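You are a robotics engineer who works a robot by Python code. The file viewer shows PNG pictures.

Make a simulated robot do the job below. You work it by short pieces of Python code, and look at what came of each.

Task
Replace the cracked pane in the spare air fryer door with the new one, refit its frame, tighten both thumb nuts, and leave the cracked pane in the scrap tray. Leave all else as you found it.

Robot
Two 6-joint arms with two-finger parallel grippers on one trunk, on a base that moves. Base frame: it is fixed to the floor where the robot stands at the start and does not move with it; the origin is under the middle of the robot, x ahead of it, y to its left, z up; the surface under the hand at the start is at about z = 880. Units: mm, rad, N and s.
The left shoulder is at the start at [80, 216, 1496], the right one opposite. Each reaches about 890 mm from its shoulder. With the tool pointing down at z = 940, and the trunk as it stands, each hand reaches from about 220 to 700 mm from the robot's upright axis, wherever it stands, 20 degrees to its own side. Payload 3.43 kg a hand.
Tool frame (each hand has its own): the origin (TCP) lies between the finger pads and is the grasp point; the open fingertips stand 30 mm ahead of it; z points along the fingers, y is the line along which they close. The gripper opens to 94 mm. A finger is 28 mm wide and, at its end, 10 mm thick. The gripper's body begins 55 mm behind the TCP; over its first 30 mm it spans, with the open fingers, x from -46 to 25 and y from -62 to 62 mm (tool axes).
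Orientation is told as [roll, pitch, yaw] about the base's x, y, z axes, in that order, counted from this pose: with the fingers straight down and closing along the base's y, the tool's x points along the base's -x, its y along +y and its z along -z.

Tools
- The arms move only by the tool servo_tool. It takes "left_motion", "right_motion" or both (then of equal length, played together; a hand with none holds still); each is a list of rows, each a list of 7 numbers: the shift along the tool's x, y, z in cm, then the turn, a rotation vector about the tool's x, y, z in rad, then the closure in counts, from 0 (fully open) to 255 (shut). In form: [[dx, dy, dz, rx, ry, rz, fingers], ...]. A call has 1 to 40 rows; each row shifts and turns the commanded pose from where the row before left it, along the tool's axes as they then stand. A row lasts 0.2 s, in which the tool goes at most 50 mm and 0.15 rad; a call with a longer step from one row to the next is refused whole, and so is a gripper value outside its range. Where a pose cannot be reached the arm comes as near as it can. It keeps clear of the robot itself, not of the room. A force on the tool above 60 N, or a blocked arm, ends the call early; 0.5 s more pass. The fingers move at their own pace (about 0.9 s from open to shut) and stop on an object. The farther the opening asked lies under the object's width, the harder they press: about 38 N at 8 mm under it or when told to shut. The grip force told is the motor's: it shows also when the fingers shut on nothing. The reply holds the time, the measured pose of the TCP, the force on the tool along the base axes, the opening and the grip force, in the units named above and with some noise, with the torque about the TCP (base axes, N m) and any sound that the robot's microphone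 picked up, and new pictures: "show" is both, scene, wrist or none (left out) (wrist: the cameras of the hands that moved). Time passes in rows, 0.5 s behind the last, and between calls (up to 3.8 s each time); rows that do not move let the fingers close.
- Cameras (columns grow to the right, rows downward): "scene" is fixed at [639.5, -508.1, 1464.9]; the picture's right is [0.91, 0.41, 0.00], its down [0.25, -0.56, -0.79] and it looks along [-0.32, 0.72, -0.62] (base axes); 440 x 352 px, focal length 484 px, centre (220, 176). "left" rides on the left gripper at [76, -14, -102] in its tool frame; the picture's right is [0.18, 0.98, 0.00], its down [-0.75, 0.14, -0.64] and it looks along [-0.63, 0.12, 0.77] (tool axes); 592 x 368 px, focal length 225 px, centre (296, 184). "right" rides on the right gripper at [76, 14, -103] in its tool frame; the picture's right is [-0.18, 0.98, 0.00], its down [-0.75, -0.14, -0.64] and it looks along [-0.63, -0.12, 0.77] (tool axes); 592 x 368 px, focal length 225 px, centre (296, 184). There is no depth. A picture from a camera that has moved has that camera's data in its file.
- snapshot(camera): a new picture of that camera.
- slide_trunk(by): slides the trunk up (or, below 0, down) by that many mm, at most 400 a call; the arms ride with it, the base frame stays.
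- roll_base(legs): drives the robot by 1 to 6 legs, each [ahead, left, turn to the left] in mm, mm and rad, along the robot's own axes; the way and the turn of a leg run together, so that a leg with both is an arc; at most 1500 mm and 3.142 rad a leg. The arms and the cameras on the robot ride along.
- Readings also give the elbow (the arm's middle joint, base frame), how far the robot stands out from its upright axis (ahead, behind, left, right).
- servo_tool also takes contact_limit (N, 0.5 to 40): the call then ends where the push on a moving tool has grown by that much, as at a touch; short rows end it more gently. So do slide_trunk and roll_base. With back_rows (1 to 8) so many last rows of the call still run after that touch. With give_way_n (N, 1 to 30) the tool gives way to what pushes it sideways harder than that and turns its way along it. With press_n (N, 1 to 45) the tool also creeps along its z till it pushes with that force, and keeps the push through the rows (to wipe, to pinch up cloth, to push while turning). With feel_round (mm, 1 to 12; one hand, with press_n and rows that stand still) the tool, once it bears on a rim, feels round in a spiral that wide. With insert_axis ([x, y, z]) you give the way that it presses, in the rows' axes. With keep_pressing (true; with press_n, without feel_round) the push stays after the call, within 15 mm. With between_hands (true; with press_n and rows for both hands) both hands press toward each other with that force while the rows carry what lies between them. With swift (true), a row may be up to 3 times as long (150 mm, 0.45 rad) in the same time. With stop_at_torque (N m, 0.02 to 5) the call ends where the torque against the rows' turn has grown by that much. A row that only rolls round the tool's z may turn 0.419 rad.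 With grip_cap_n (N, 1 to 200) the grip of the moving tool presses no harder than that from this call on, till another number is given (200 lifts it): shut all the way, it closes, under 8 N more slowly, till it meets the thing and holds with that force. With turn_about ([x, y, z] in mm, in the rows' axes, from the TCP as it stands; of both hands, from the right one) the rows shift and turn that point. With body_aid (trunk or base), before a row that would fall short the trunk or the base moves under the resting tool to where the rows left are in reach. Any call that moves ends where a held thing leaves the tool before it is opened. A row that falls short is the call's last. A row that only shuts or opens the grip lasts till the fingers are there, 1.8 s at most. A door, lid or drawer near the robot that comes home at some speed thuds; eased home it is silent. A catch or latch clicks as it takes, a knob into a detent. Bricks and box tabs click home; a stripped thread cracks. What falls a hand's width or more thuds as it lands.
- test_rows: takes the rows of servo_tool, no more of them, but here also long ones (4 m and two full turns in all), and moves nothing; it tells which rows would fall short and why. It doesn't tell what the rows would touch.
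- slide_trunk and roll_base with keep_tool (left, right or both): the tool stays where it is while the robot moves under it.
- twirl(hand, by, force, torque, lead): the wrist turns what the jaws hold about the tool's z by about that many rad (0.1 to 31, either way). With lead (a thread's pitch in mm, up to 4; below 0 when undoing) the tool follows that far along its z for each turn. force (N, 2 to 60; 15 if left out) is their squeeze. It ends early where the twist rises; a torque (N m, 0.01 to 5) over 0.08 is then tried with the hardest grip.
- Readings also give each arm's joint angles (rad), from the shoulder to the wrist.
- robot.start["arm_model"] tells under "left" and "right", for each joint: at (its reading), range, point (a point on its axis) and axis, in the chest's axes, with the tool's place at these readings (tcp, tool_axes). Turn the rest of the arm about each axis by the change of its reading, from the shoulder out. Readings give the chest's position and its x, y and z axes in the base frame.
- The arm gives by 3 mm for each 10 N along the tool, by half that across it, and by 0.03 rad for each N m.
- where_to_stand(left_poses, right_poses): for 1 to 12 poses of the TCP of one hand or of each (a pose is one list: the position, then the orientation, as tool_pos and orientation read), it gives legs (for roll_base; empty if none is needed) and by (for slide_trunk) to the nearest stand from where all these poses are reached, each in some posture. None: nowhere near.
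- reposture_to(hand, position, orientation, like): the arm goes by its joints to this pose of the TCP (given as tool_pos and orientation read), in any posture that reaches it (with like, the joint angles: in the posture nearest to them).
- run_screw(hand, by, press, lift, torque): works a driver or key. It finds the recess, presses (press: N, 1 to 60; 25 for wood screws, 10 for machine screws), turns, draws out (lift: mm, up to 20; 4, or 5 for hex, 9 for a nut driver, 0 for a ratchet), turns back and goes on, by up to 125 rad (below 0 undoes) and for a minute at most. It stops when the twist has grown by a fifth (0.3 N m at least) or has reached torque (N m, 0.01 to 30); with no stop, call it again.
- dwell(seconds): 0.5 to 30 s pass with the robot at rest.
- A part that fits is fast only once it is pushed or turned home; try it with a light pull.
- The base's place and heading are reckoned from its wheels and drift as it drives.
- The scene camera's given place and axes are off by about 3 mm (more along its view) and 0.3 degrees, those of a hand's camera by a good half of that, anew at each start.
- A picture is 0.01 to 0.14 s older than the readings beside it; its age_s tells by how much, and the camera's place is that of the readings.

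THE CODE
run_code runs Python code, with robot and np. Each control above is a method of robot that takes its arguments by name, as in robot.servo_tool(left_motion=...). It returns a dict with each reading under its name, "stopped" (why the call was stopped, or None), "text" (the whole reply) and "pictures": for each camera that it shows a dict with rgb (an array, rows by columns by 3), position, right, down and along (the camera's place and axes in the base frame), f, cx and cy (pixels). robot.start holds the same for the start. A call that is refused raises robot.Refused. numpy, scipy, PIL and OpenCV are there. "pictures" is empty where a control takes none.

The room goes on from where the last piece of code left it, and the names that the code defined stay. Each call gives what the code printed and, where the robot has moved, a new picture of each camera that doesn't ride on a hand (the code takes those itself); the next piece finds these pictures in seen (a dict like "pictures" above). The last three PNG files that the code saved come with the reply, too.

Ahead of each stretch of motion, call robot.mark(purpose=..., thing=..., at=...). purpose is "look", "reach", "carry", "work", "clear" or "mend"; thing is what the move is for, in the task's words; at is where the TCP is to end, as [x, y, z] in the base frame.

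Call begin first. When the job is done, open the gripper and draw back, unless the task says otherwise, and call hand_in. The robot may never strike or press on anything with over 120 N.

Request:
begin()

```text
The code runs in /workdir/runs/start0.
clock: 0.0
left_tool_pos: [546.1, 354.9, 1056.4]
left_orientation: [0.0, 0.001, 0.001]
left_contact_force: [0.1, 0.4, -0.4]
left_moment: [-0.03, 0.0, -0.02]
left_opening: 94.1
left_grip_force: 0.1
left_joint angles: [0.288, 0.41, 0.0, 1.543, 0.0, -1.953, -0.288]
left_elbow: [252.2, 267.4, 1180.0]
right_tool_pos: [520.5, -186.6, 1055.3]
right_orientation: [0.002, -0.005, 0.0]
right_contact_force: [-0.2, -0.5, -0.3]
right_moment: [-0.01, 0.01, -0.02]
right_opening: 94.0
right_grip_force: 0.0
right_joint angles: [-0.063, 0.29, 0.0, 1.724, 0.0, -2.011, 0.063]
right_elbow: [217.9, -207.2, 1157.5]
trunk travel left (down, up): [-827.0, 13.0]
robot x, y, heading: [-0.8, 1.5, 0.001]
stands out: [595.0, 332.0, 416.0, 304.0]
chest position: [-0.9, 0.1, 1495.8]
chest axes: [[1.0, 0.0, -0.0003], [0.0, 1.0, 0.0], [0.0003, 0.0, 1.0]]
at 0 s; pictures: scene
```

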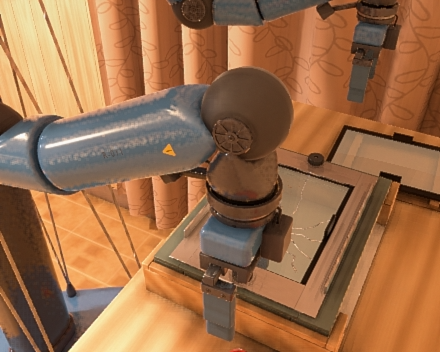

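```python
from PIL import Image
import os
print(robot.start.keys())
print(robot.start['arm_model'])
def save(p,name,scale=2):
    im=Image.fromarray(p['rgb'].astype(np.uint8))
    im=im.resize((im.width*scale,im.height*scale),Image.LANCZOS)
    im.save(name)
P={}
for c in ['scene','left','right']:
    r=robot.snapshot(camera=c)
    p=r['pictures'][c]
    P[c]=p
    print({k:v for k,v in p.items() if k!='rgb'})
    save(p,c+'0.png',3 if c=='scene' else 2)
```

```text
dict_keys(['stopped', 'text', 'clock', 'left_tool_pos', 'left_orientation', 'left_contact_force', 'left_moment', 'left_opening', 'left_grip_force', 'left_joint angles', 'left_elbow', 'right_tool_pos', 'right_orientation', 'right_contact_force', 'right_moment', 'right_opening', 'right_grip_force', 'right_joint angles', 'right_elbow', 'trunk travel left (down, up)', 'robot x, y, heading', 'stands out', 'chest position', 'chest axes', 'pictures', 'arm_model'])
{'left': {'at': [0.28868, 0.41033, 0.0, 1.54322, 0.0, -1.95372, -0.28868], 'range': [[-1.8675, 1.8675], [-1.15192, 2.16421], [0.0, 0.0], [0.03491, 2.56563], [-2.86234, 2.86234], [-2.00713, 2.00713], [-3.00197, 3.00197]], 'point': [[79.6, 215.6, 102.1], [79.6, 215.6, 0.2], [121.2, 227.9, -99.5], [250.9, 266.4, -317.3], [354.5, 297.2, -313.6], [546.5, 354.2, -232.9], [546.5, 354.2, -302.9]], 'axis': [[-0.0003, 0.0, 1.0], [0.2847, -0.9586, 0.0], [0.0, 0.0, 0.0], [0.2847, -0.9586, 0.0], [-0.8891, -0.2641, -0.3738], [0.2847, -0.9586, 0.0], [-0.0002, -0.0001, 1.0]], 'slides': [False, False, False, False, False, False, False], 'tcp': [546.5, 354.2, -437.9], 'tool_axes': [[-1.0, 0.0, -0.0002], [0.0, 1.0, 0.0001], [0.0002, 0.0001, -1.0]]}, 'right': {'at': [-0.06336, 0.28885, 0.0, 1.72439, 0.0, -2.00992, 0.06336], 'range': [[-1.8675, 1.8675], [-1.15192, 2.16421], [0.0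, 0.0], [0.03491, 2.56563], [-2.86234, 2.86234], [-2.00713, 2.00713], [-3.00197, 3.00197]], 'point': [[79.6, -215.7, 102.1], [79.6, -215.7, 0.2], [110.6, -213.7, -104.0], [218.2, -206.9, -336.6], [325.6, -200.1, -326.5], [520.4, -187.7, -234.0], [520.6, -187.7, -304.0]], 'axis': [[0.0003, 0.0, -1.0], [0.0633, -0.998, 0.0], [0.0, 0.0, 0.0], [0.0633, -0.998, 0.0], [0.9018, 0.0572, 0.4284], [0.0632, -0.998, 0.0], [0.0035, 0.0002, -1.0]], 'slides': [False, False, False, False, False, False, False], 'tcp': [521.1, -187.7, -439.0], 'tool_axes': [[-1.0, 0.0001, -0.0035], [0.0001, 1.0, 0.0002], [0.0035, 0.0002, -1.0]]}}
{'position': array([ 639.5, -508.1, 1464.9]), 'right': array([0.9114, 0.4116, 0.    ]), 'down': array([ 0.2549, -0.5645, -0.7851]), 'along': array([-0.3231,  0.7155, -0.6194]), 'f': 483.6, 'cx': 220.0, 'cy': 176.0, 'age_s': 0.032}
{'position': array([ 472.2,  339.8, 1158.5]), 'right': array([-1.839e-01,  9.829e-01, -8.000e-04]), 'down': array([0.7535, 0.1415, 0.6421]), 'along': array([ 0.6312,  0.1175, -0.7667]), 'f': 225.3, 'cx': 296.0, 'cy': 184.0, 'age_s': 0.022}
{'position': array([ 444.5, -171.6, 1156.8]), 'right': array([0.1841, 0.9829, 0.0017]), 'down': array([ 0.7521, -0.1419,  0.6436]), 'along': array([ 0.6329, -0.1173, -0.7653]), 'f': 225.3, 'cx': 296.0, 'cy': 184.0, 'age_s': 0.048}
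at 0 s; pictures: scene0.png, left0.png, right0.png
```

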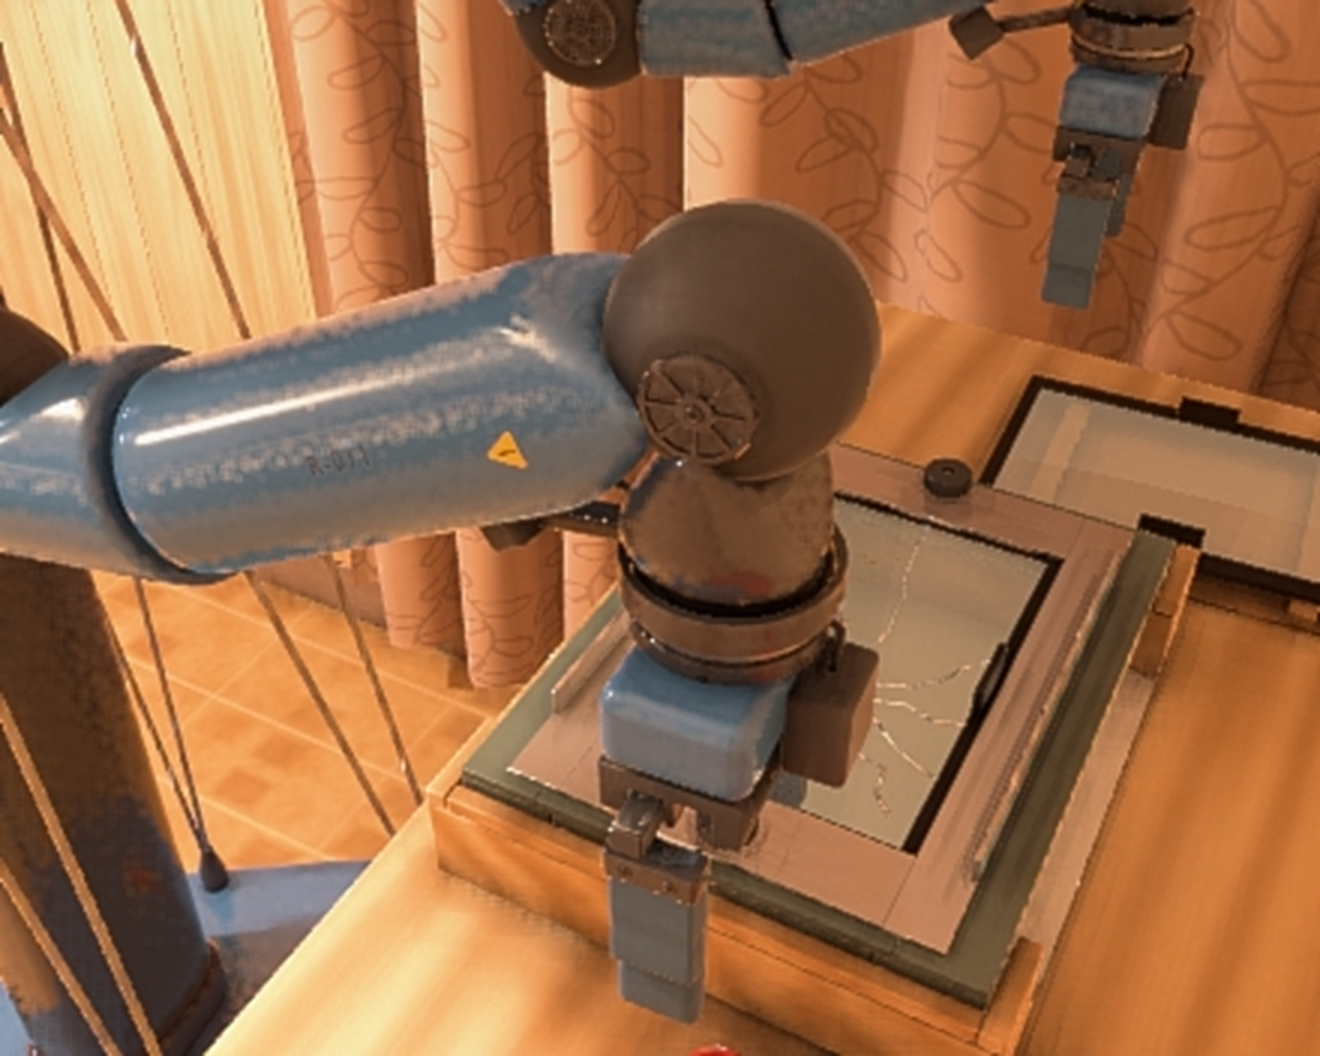

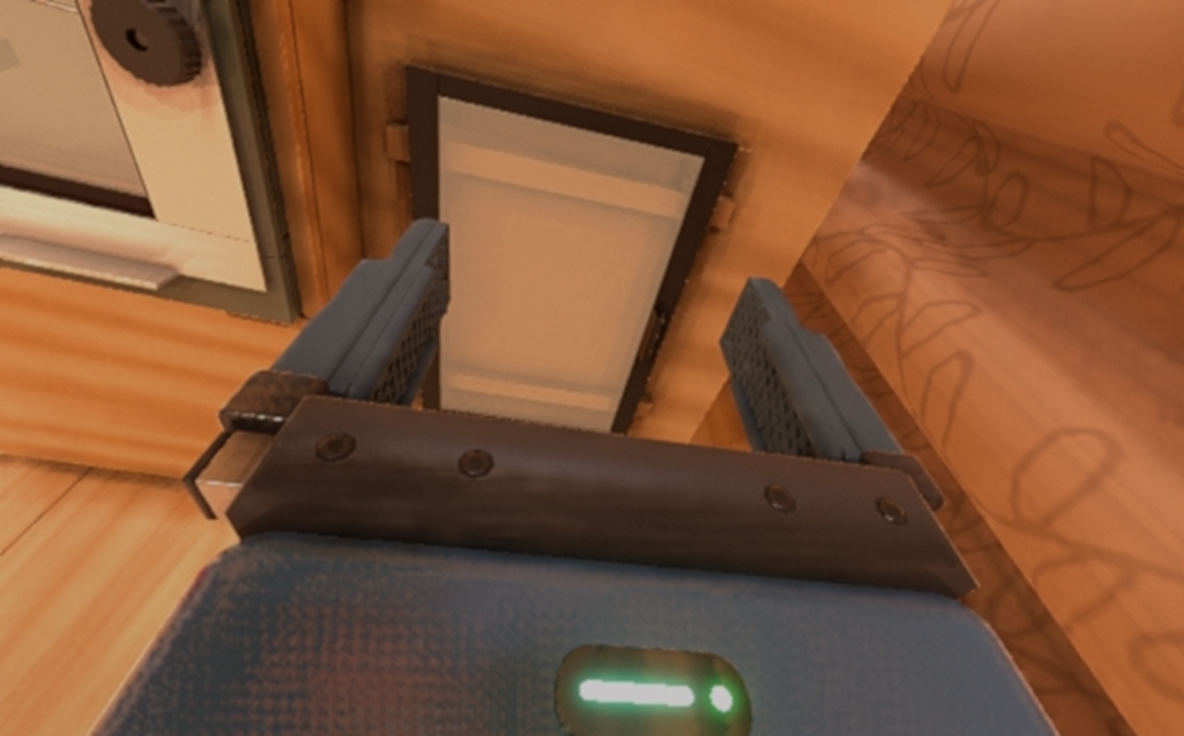

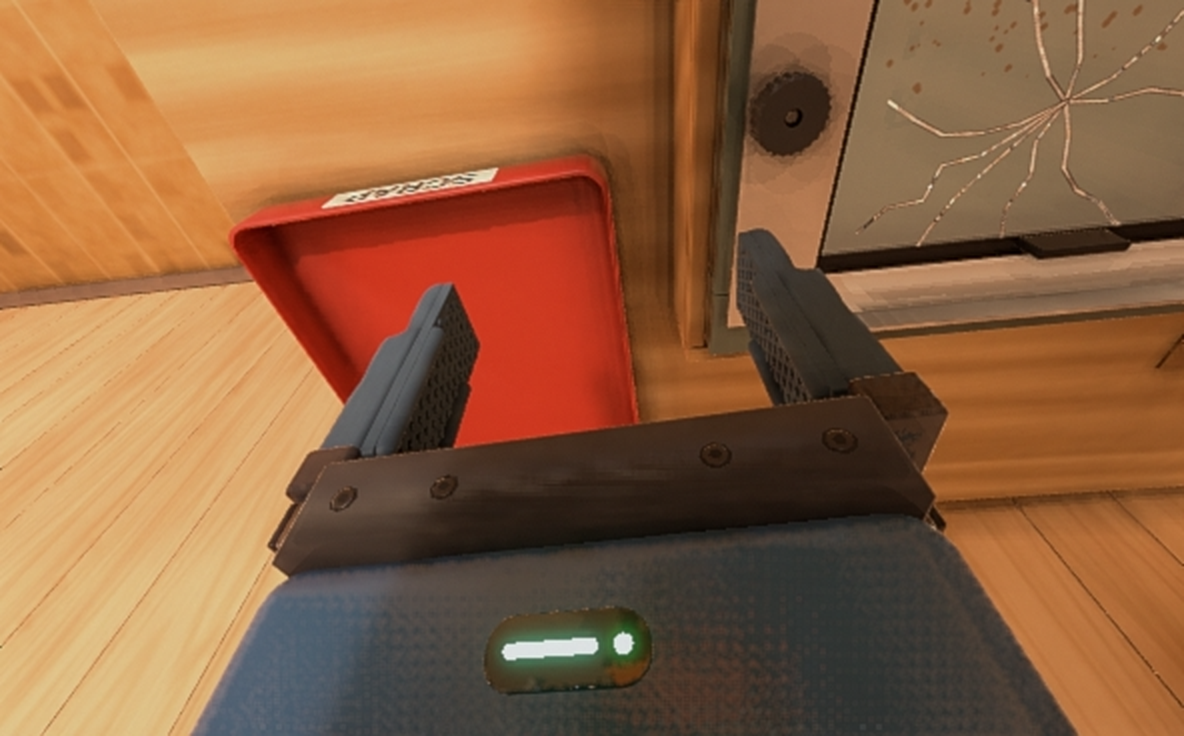

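```python
import cv2
from PIL import ImageDraw
def ray(p,u,v):
    d=p['along']+p['right']*(u-p['cx'])/p['f']+p['down']*(v-p['cy'])/p['f']
    return np.array(p['position'],float),d/np.linalg.norm(d)
def onz(p,u,v,z):
    o,d=ray(p,u,v); return o+d*(z-o[2])/d[2]
def proj(p,X):
    d=np.array(X,float)-p['position']; z=d@p['along']
    return np.array([p['cx']+p['f']*(d@p['right'])/z,p['cy']+p['f']*(d@p['down'])/z])
def tri(obs):
    A=np.zeros((3,3));b=np.zeros(3)
    for p,u,v in obs:
        o,d=ray(p,u,v);M=np.eye(3)-np.outer(d,d);A+=M;b+=M@o
    X=np.linalg.solve(A,b)
    return X,[np.round(proj(p,X)-[u,v],1) for p,u,v in obs]
def crop(p,box,name,s=6,grid=10,gamma=1.0,pts=None):
    a=p['rgb'].astype(np.float32)
    if gamma!=1: a=255*(a/255)**gamma
    im=Image.fromarray(a.astype(np.uint8)).crop(box)
    im=im.resize((im.width*s,im.height*s),Image.BICUBIC)
    d=ImageDraw.Draw(im)
    if grid:
        for u in range((box[0]//grid+1)*grid,box[2],grid):
            x=(u-box[0])*s; d.line([(x,0),(x,8)],fill=(0,255,255)); d.text((x+2,8),str(u),fill=(0,255,255))
        for v in range((box[1]//grid+1)*grid,box[3],grid):
            y=(v-box[1])*s; d.line([(0,y),(8,y)],fill=(0,255,255)); d.text((10,y-5),str(v),fill=(0,255,255))
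    if pts is not None:
        for X in pts:
            u,v=proj(p,X); x=(u-box[0])*s;y=(v-box[1])*s
            d.ellipse([x-2,y-2,x+2,y+2],fill=(0,255,0))
    im.save(name)
def avg(cam,n=6):
    ps=[robot.snapshot(camera=cam)['pictures'][cam] for i in range(n)]
    p=dict(ps[-1]); p['rgb']=np.mean([q['rgb'].astype(float) for q in ps],0)
    for k in ['position','right','down','along']: p[k]=np.mean([q[k] for q in ps],0)
    return p
P={c:avg(c) for c in ['scene','left','right']}
P0=P
crop(P['scene'],(260,110,440,352),'a.png',6,gamma=0.8)
crop(P['right'],(320,0,592,200),'b.png',5,gamma=0.8)
crop(P['left'],(0,0,400,230),'c.png',4,20,gamma=0.8)
```

```text
at 0 s; pictures: a.png, b.png, c.png
```

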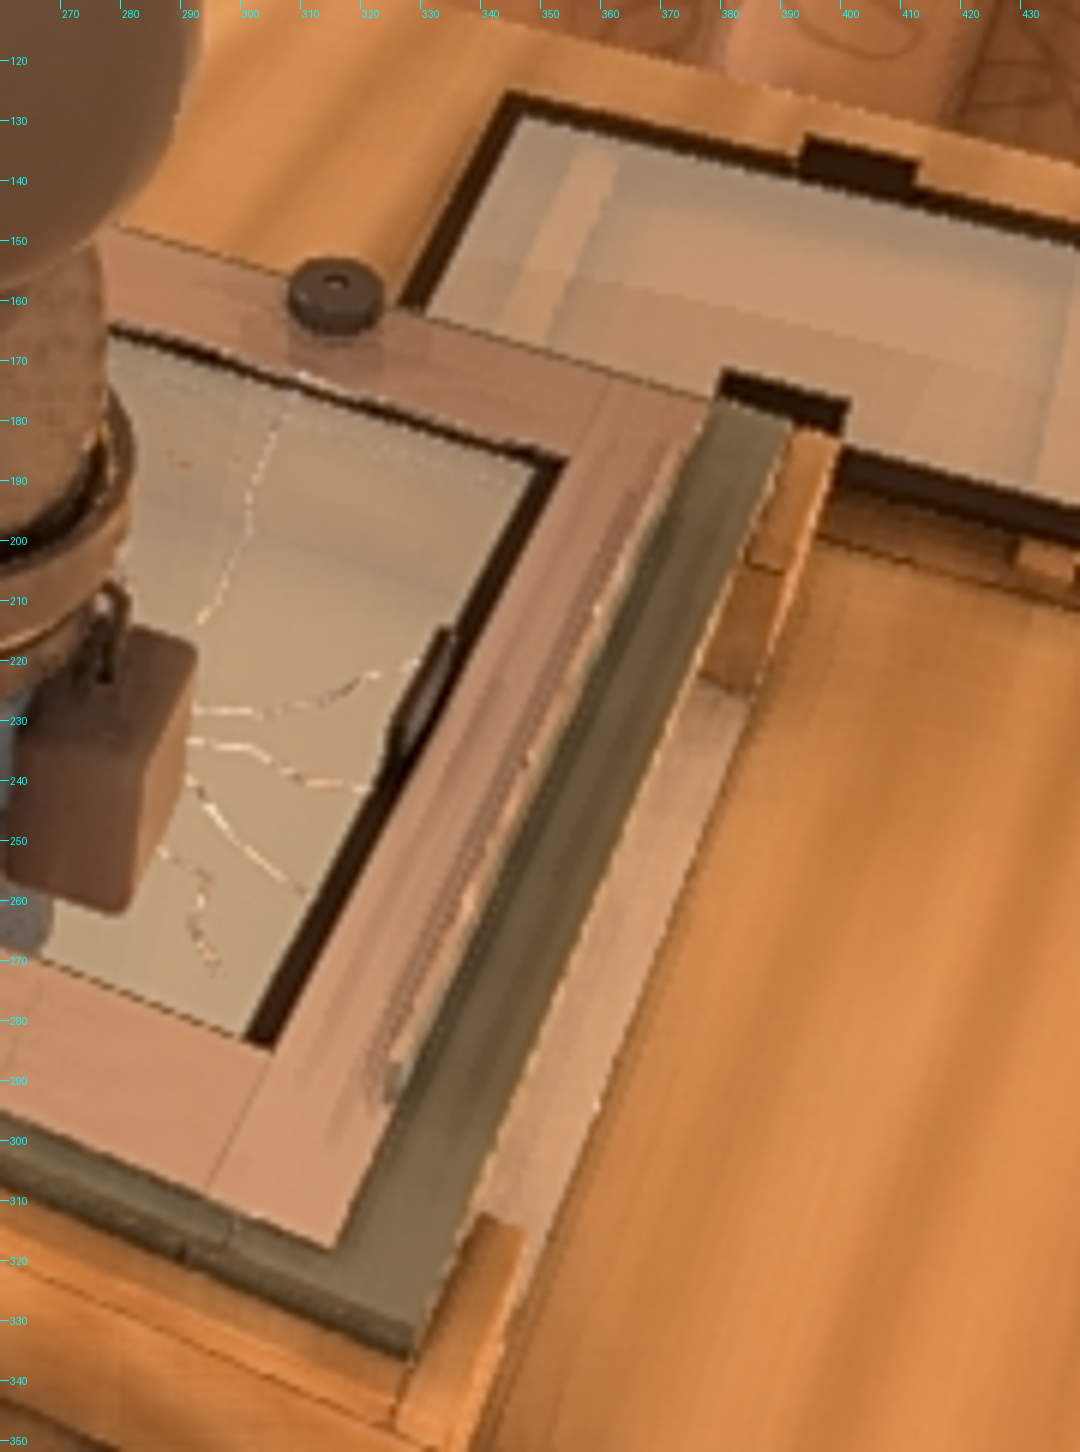

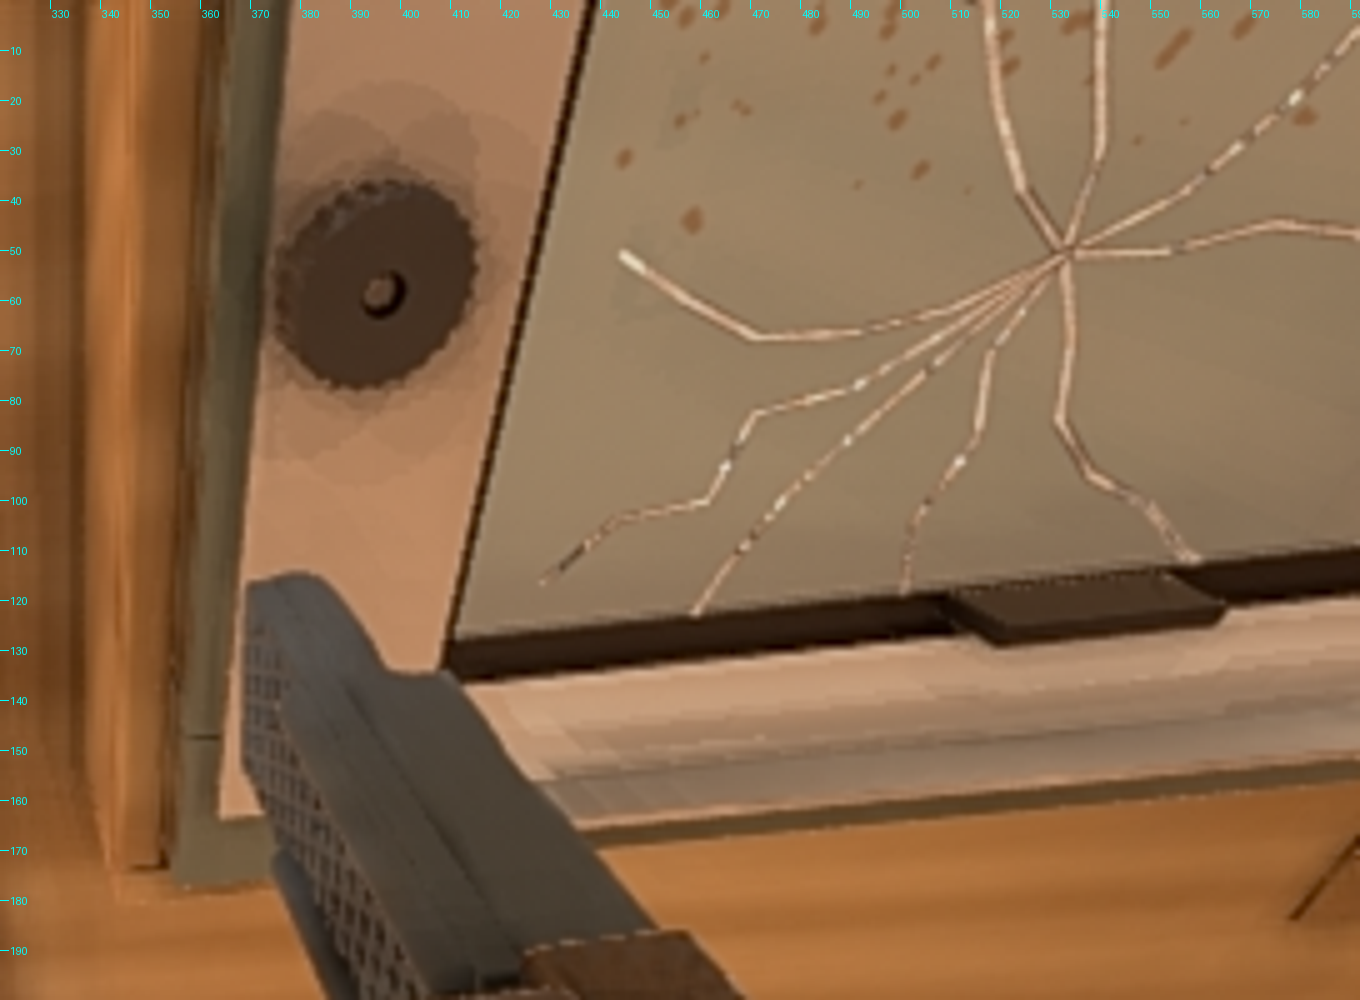

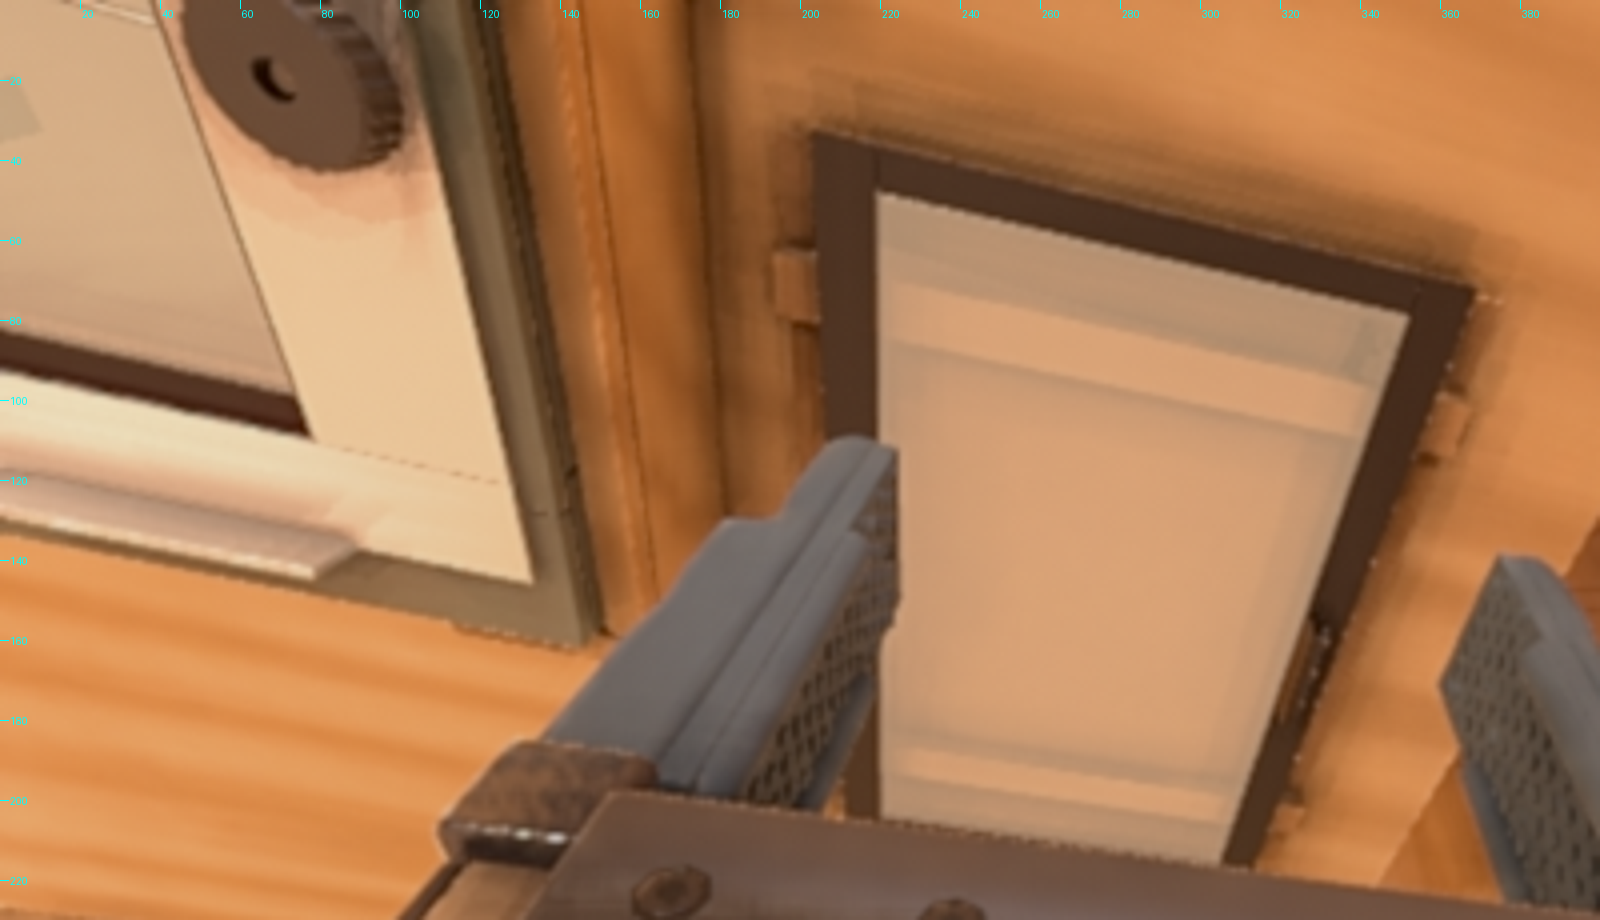

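```python
np.set_printoptions(precision=1,suppress=True)
S,L,R=P['scene'],P['left'],P['right']
for n,o in {
'frame FL outer':[(S,379,177),(L,133.3,145.7)],
'frame FL inner':[(S,354.5,186.5),(L,78.5,110)],
'frame FR outer':[(S,315.5,318),(R,363.8,163.5)],
'frame FR inner':[(S,305.5,285),(R,408,137.3)],
'nut L':[(S,316,156.7),(L,68.5,19.5)],
'newpane NL':[(S,344.5,125),(L,369,72)],
'door FL':[(S,392.5,180),(L,146,161.5)],
'door FR':[(S,328.5,333),(R,355,177.5)],
'tab old top R':[(S,325.5,231),(R,519,129)],
'tab old top L':[(S,335,214.5),(R,565,124)],
'rib L':[(S,373,180),(L,79,144)],
}.items():
    print(n,*tri(o))
crop(P['scene'],(130,130,290,352),'a.png',6,gamma=0.8)
crop(P['right'],(100,50,360,240),'b.png',5,gamma=0.8)
```

```text
frame FL outer [621.3 194.4 952. ] [array([ 0.5, -0.1]), array([-0.3, -0.8])]
frame FL inner [589.4 153.3 951. ] [array([ 1.2, -0.1]), array([-1. , -2.1])]
frame FR outer [ 598.7 -124.8  950.5] [array([ 0.7, -0.7]), array([-1. , -0.6])]
frame FR inner [572.7 -81.8 953. ] [array([ 0.6, -0.7]), array([-1.1, -0.5])]
nut L [512.  187.3 966.4] [array([1. , 0.1]), array([-1.6, -3.1])]
newpane NL [518.4 427.8 895.5] [array([ 0.7, -0.1]), array([ 0. , -1.6])]
door FL [643.3 200.3 948.3] [array([ 0.3, -0.1]), array([-0.1, -0.5])]
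door FR [ 619.3 -135.   946.5] [array([ 1.4, -1.5]), array([-1.8, -1.1])]
tab old top R [572.9   9.5 969.7] [array([-0. ,  0.1]), array([0.2, 0.1])]
tab old top L [576.9  50.9 967.8] [array([-0.1,  0.5]), array([1.3, 0.2])]
rib L [614.8 157.3 970.5] [array([ 0.8, -0.2]), array([-0.6, -1.4])]
at 0 s; pictures: a.png, b.png
```

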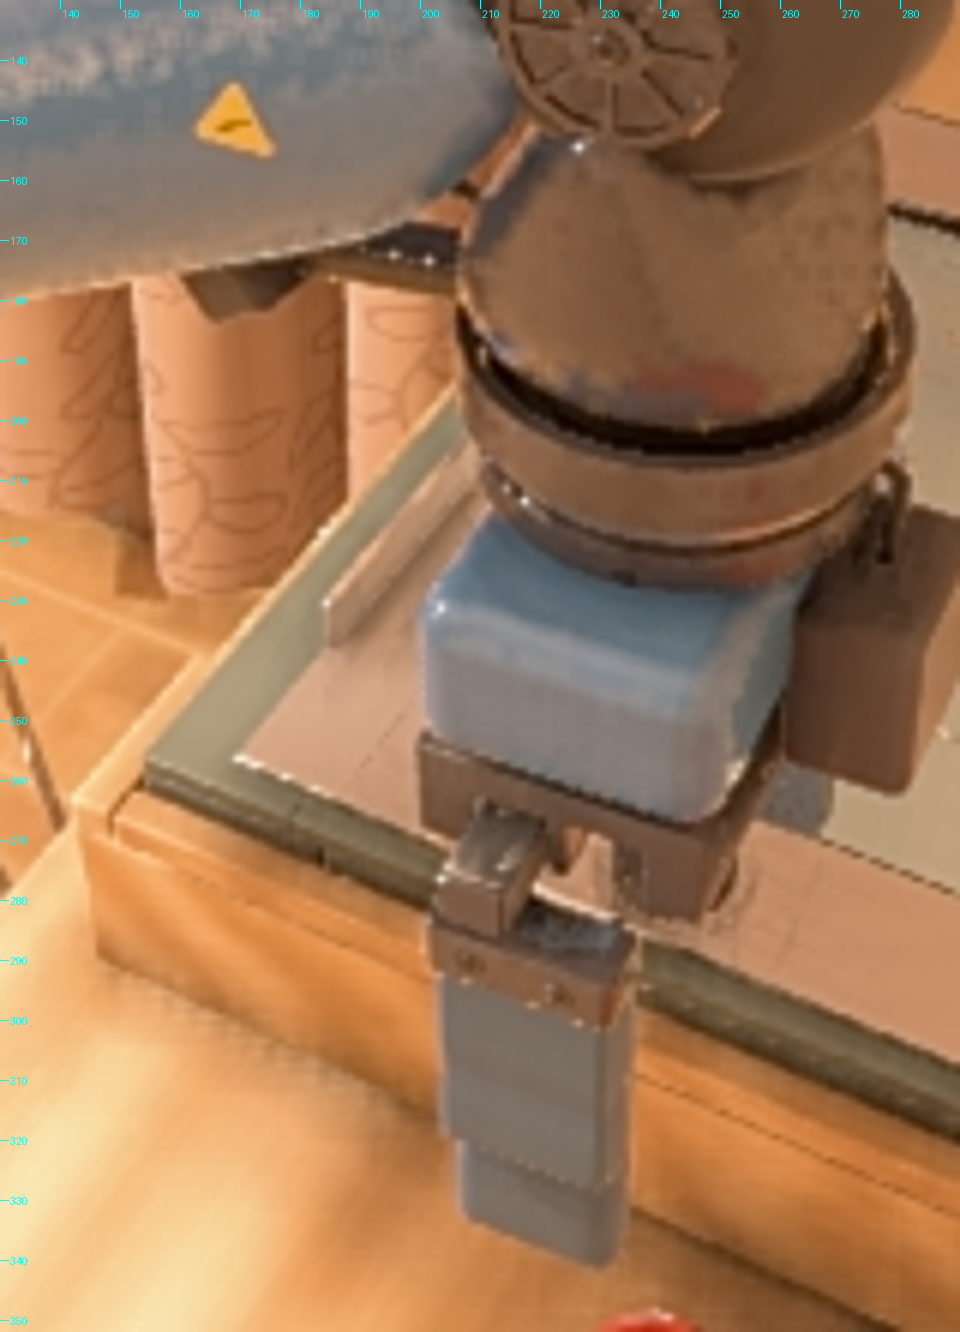

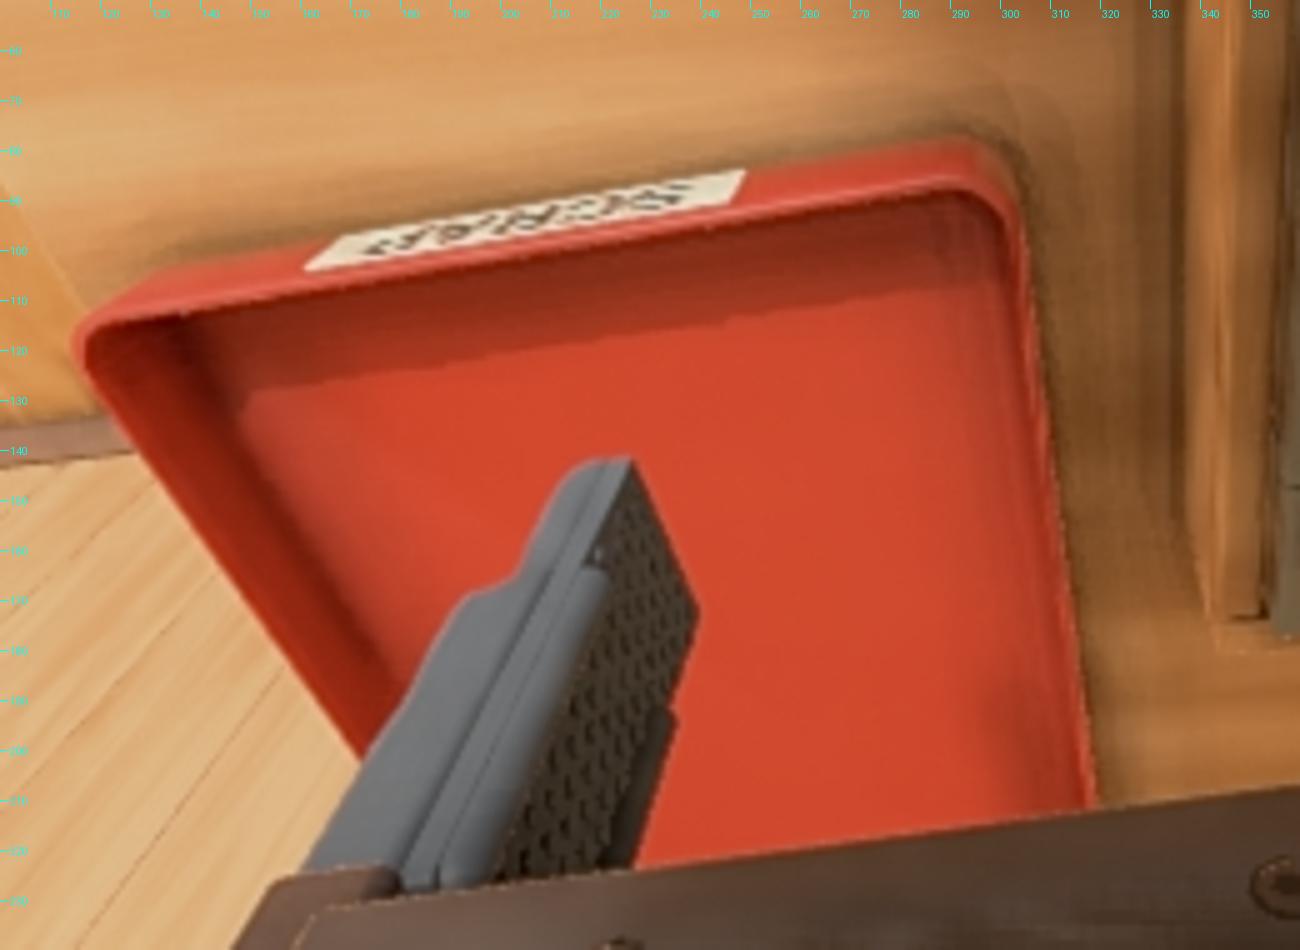

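```python
def ortho(p,z,xr,yr,s=2.0,gamma=0.85):
    # image: up=+x, left=+y
    xs=np.arange(xr[1],xr[0],-1/s); ys=np.arange(yr[1],yr[0],-1/s)
    X,Y=np.meshgrid(xs,ys,indexing='ij')
    D=np.stack([X,Y,np.full_like(X,z)],-1)-p['position']
    zz=D@p['along']
    U=p['cx']+p['f']*(D@p['right'])/zz-0.5; V=p['cy']+p['f']*(D@p['down'])/zz-0.5
    U[zz<=0]=-10
    a=(255*(p['rgb'].astype(np.float32)/255)**gamma).astype(np.float32)
    return np.clip(cv2.remap(a,U.astype(np.float32),V.astype(np.float32),cv2.INTER_CUBIC),0,255).astype(np.uint8)
def orthosave(p,z,xr,yr,name,s=2.0,g=50,gamma=0.85,pts=None,lines=True):
    im=Image.fromarray(ortho(p,z,xr,yr,s,gamma)); d=ImageDraw.Draw(im,'RGBA')
    for x in range(int(np.ceil(xr[0]/g))*g,int(xr[1]),g):
        r=(xr[1]-x)*s; d.line([(0,r),(im.width if lines else 10,r)],fill=(0,255,255,70 if lines else 255)); d.text((2,r),str(x),fill=(0,255,255))
    for y in range(int(np.ceil(yr[0]/g))*g,int(yr[1]),g):
        c=(yr[1]-y)*s; d.line([(c,0),(c,im.height if lines else 10)],fill=(0,255,255,70 if lines else 255)); d.text((c+2,2),str(y),fill=(0,255,255))
    if pts is not None:
        for q in pts:
            c=(yr[1]-q[1])*s; r=(xr[1]-q[0])*s; d.ellipse([c-2,r-2,c+2,r+2],fill=(0,255,0))
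    if name: im.save(name)
    return im
orthosave(S,951,(300,750),(-200,300),'a.png',2.5)
orthosave(R,880,(300,1100),(-650,400),'b.png',1.3)
orthosave(L,895,(300,1100),(-100,700),'c.png',1.5)
```

```text
at 0 s; pictures: a.png, b.png, c.png
```

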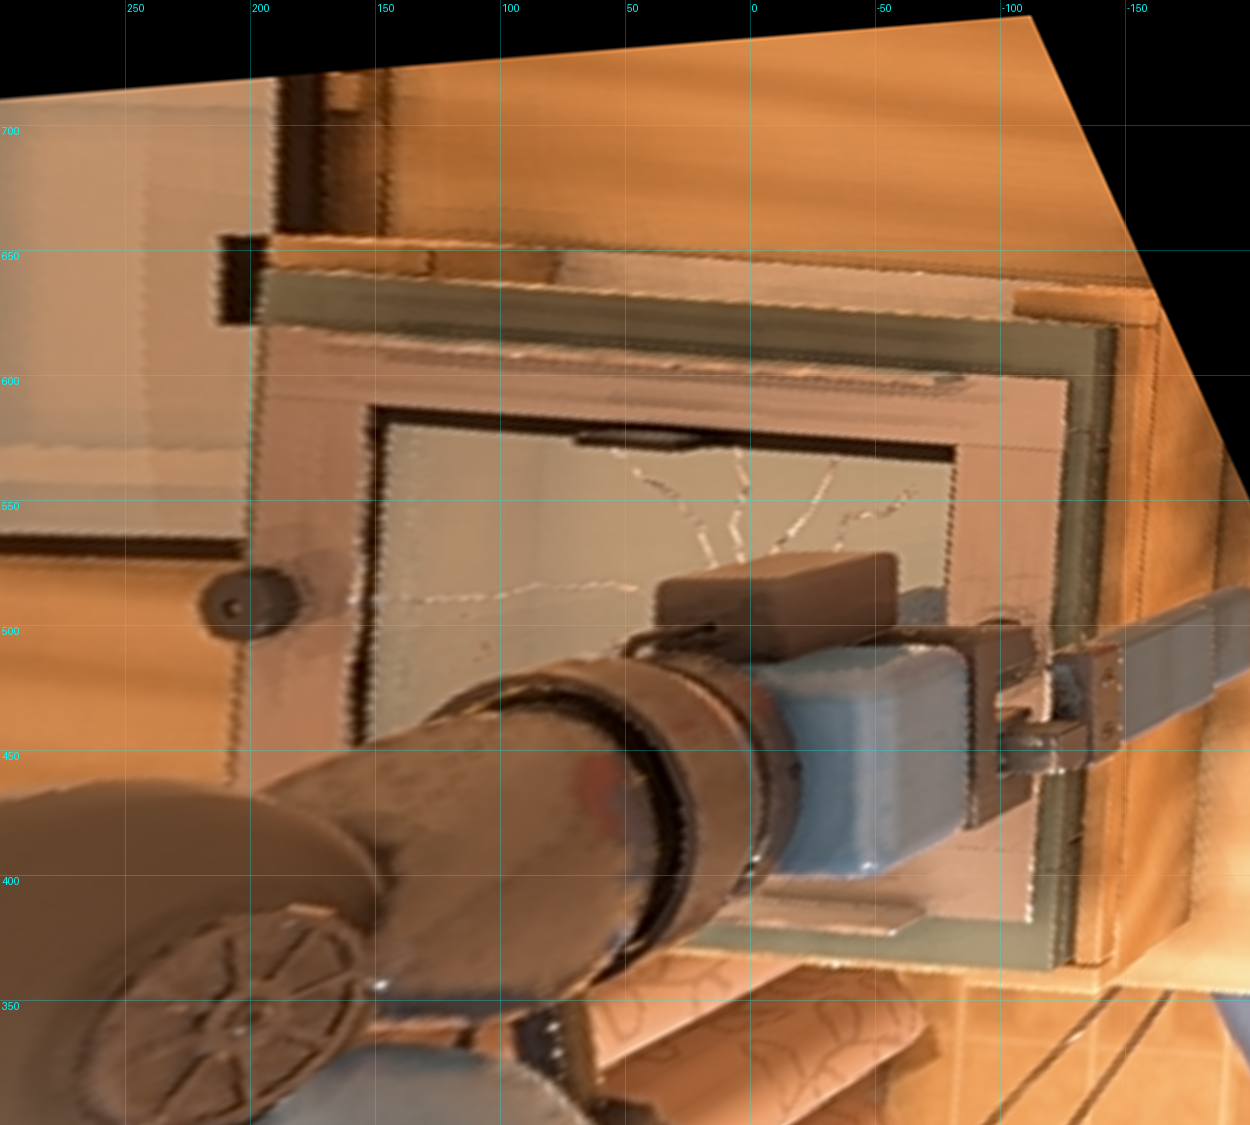

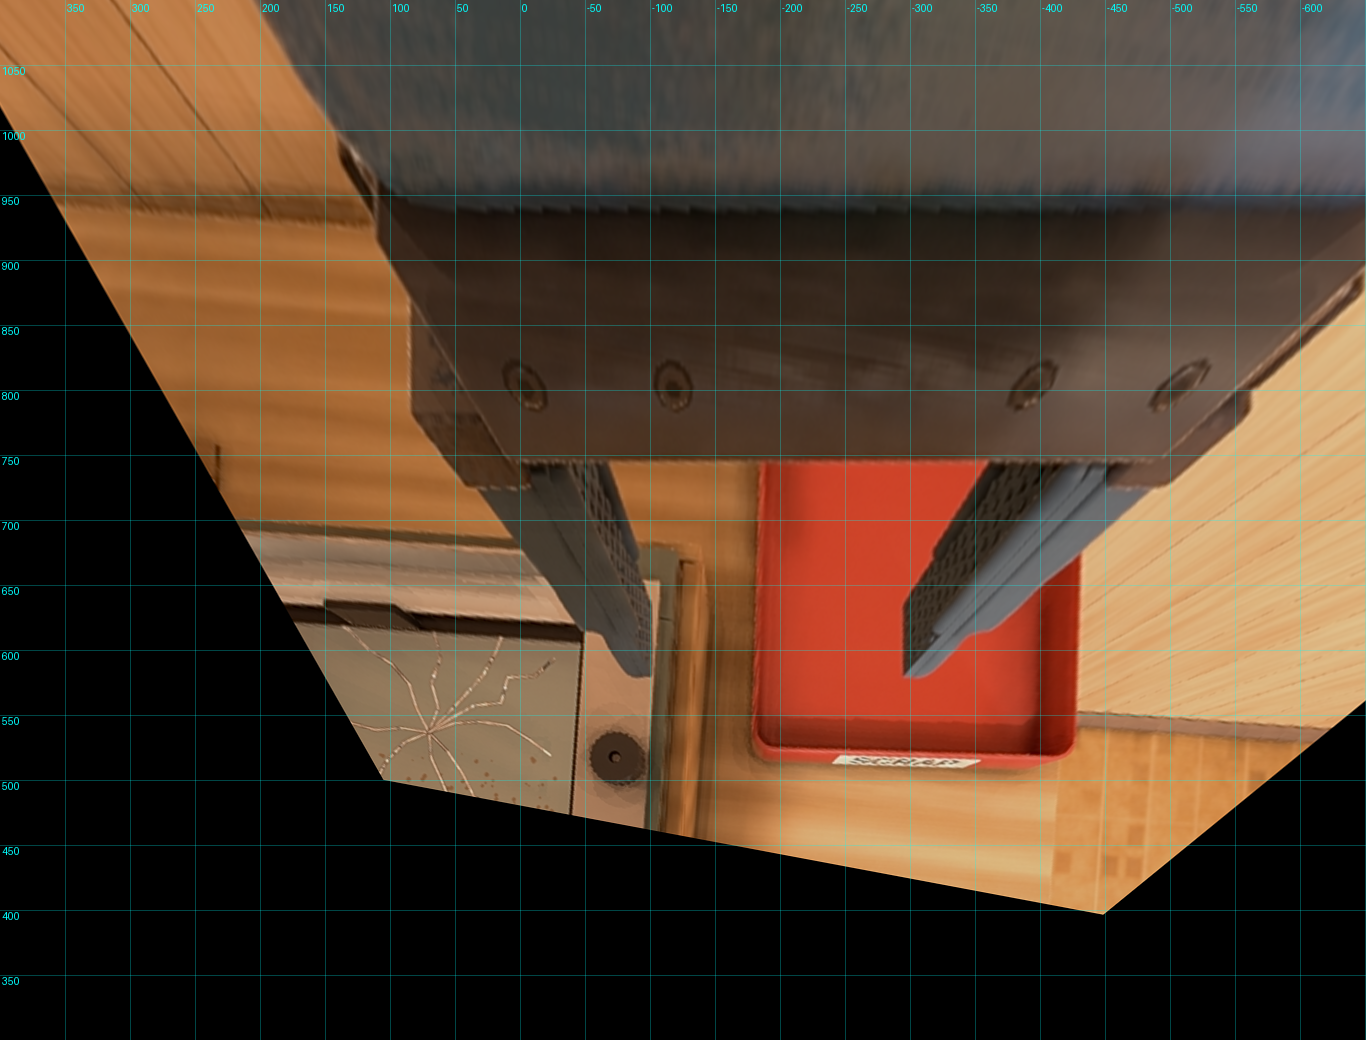

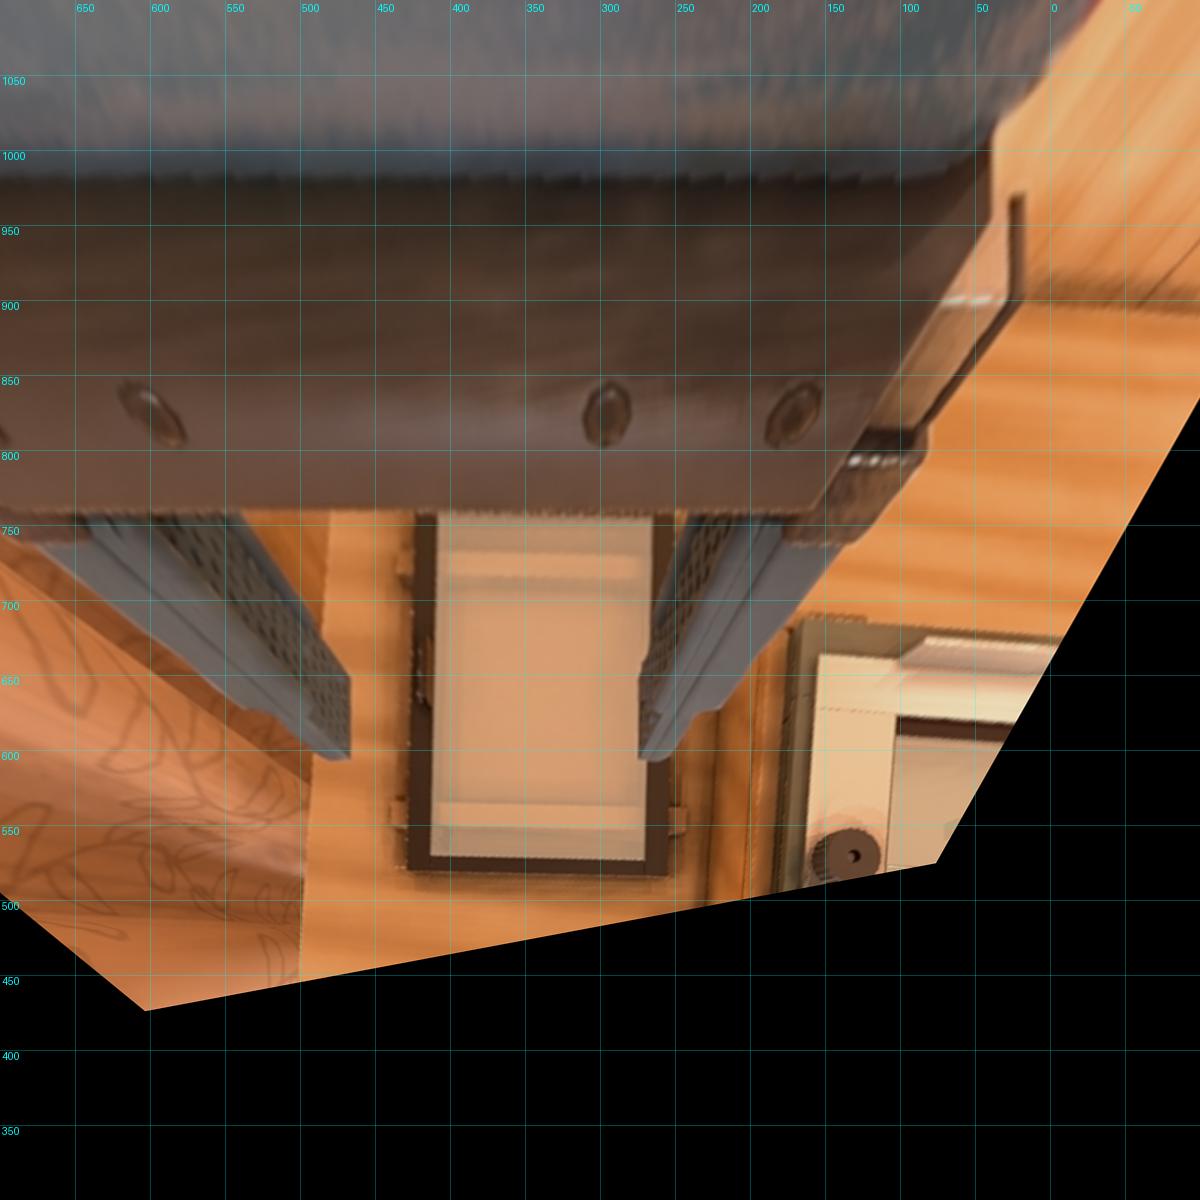

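```python
from scipy.spatial.transform import Rotation as Rot, Slerp
from scipy.optimize import least_squares
R0=np.diag([-1.,1,-1])
def Rm(rpy): return Rot.from_euler('xyz',rpy).as_matrix()@R0
def rpy(R): return Rot.from_matrix(R@R0).as_euler('xyz')
last=robot.start
def pose(h,r=None):
    r=r or last
    return np.array(r[h+'_tool_pos'],float),Rm(r[h+'_orientation'])
def cnt(w): return float(np.clip(255*(1-w/94.),0,255))
LOG=[]
def show(r,hands=('left','right')):
    global last
    last=r
    print('t',r['clock'],'stopped:',r['stopped'],'chest',r.get('chest position'))
    for h in hands:
        print(' ',h,r[h+'_tool_pos'],r[h+'_orientation'],'F',r[h+'_contact_force'],'M',r[h+'_moment'],'open',r[h+'_opening'],'grip',r[h+'_grip_force'])
    known=('clock','left_','right_','trunk travel','robot x','stands out','chest')
    for l in r['text'].split('\n'):
        if not l.startswith(known): print('  |',l)
    LOG.append(r)
    return r
print('nutR',onz(R,396.3,58.2,966),'nutL',onz(L,68.5,19.7,966))
a=orthosave(R,966,(450,540),(-145,-55),None,7,10)
b=orthosave(L,966,(470,560),(140,230),None,7,10)
im=Image.new('RGB',(1260,630)); im.paste(b,(0,0)); im.paste(a,(630,0)); im.save('a.png')
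print(robot.start['text'])
```

```text
nutR [ 494.6 -103.8  966. ] nutL [513.9 187.2 966. ]
clock: 0.0
left_tool_pos: [546.1, 354.9, 1056.4]
left_orientation: [0.0, 0.001, 0.001]
left_contact_force: [0.1, 0.4, -0.4]
left_moment: [-0.03, 0.0, -0.02]
left_opening: 94.1
left_grip_force: 0.1
left_joint angles: [0.288, 0.41, 0.0, 1.543, 0.0, -1.953, -0.288]
left_elbow: [252.2, 267.4, 1180.0]
right_tool_pos: [520.5, -186.6, 1055.3]
right_orientation: [0.002, -0.005, 0.0]
right_contact_force: [-0.2, -0.5, -0.3]
right_moment: [-0.01, 0.01, -0.02]
right_opening: 94.0
right_grip_force: 0.0
right_joint angles: [-0.063, 0.29, 0.0, 1.724, 0.0, -2.011, 0.063]
right_elbow: [217.9, -207.2, 1157.5]
trunk travel left (down, up): [-827.0, 13.0]
robot x, y, heading: [-0.8, 1.5, 0.001]
stands out: [595.0, 332.0, 416.0, 304.0]
chest position: [-0.9, 0.1, 1495.8]
chest axes: [[1.0, 0.0, -0.0003], [0.0, 1.0, 0.0], [0.0003, 0.0, 1.0]]
at 0 s; pictures: a.png
```

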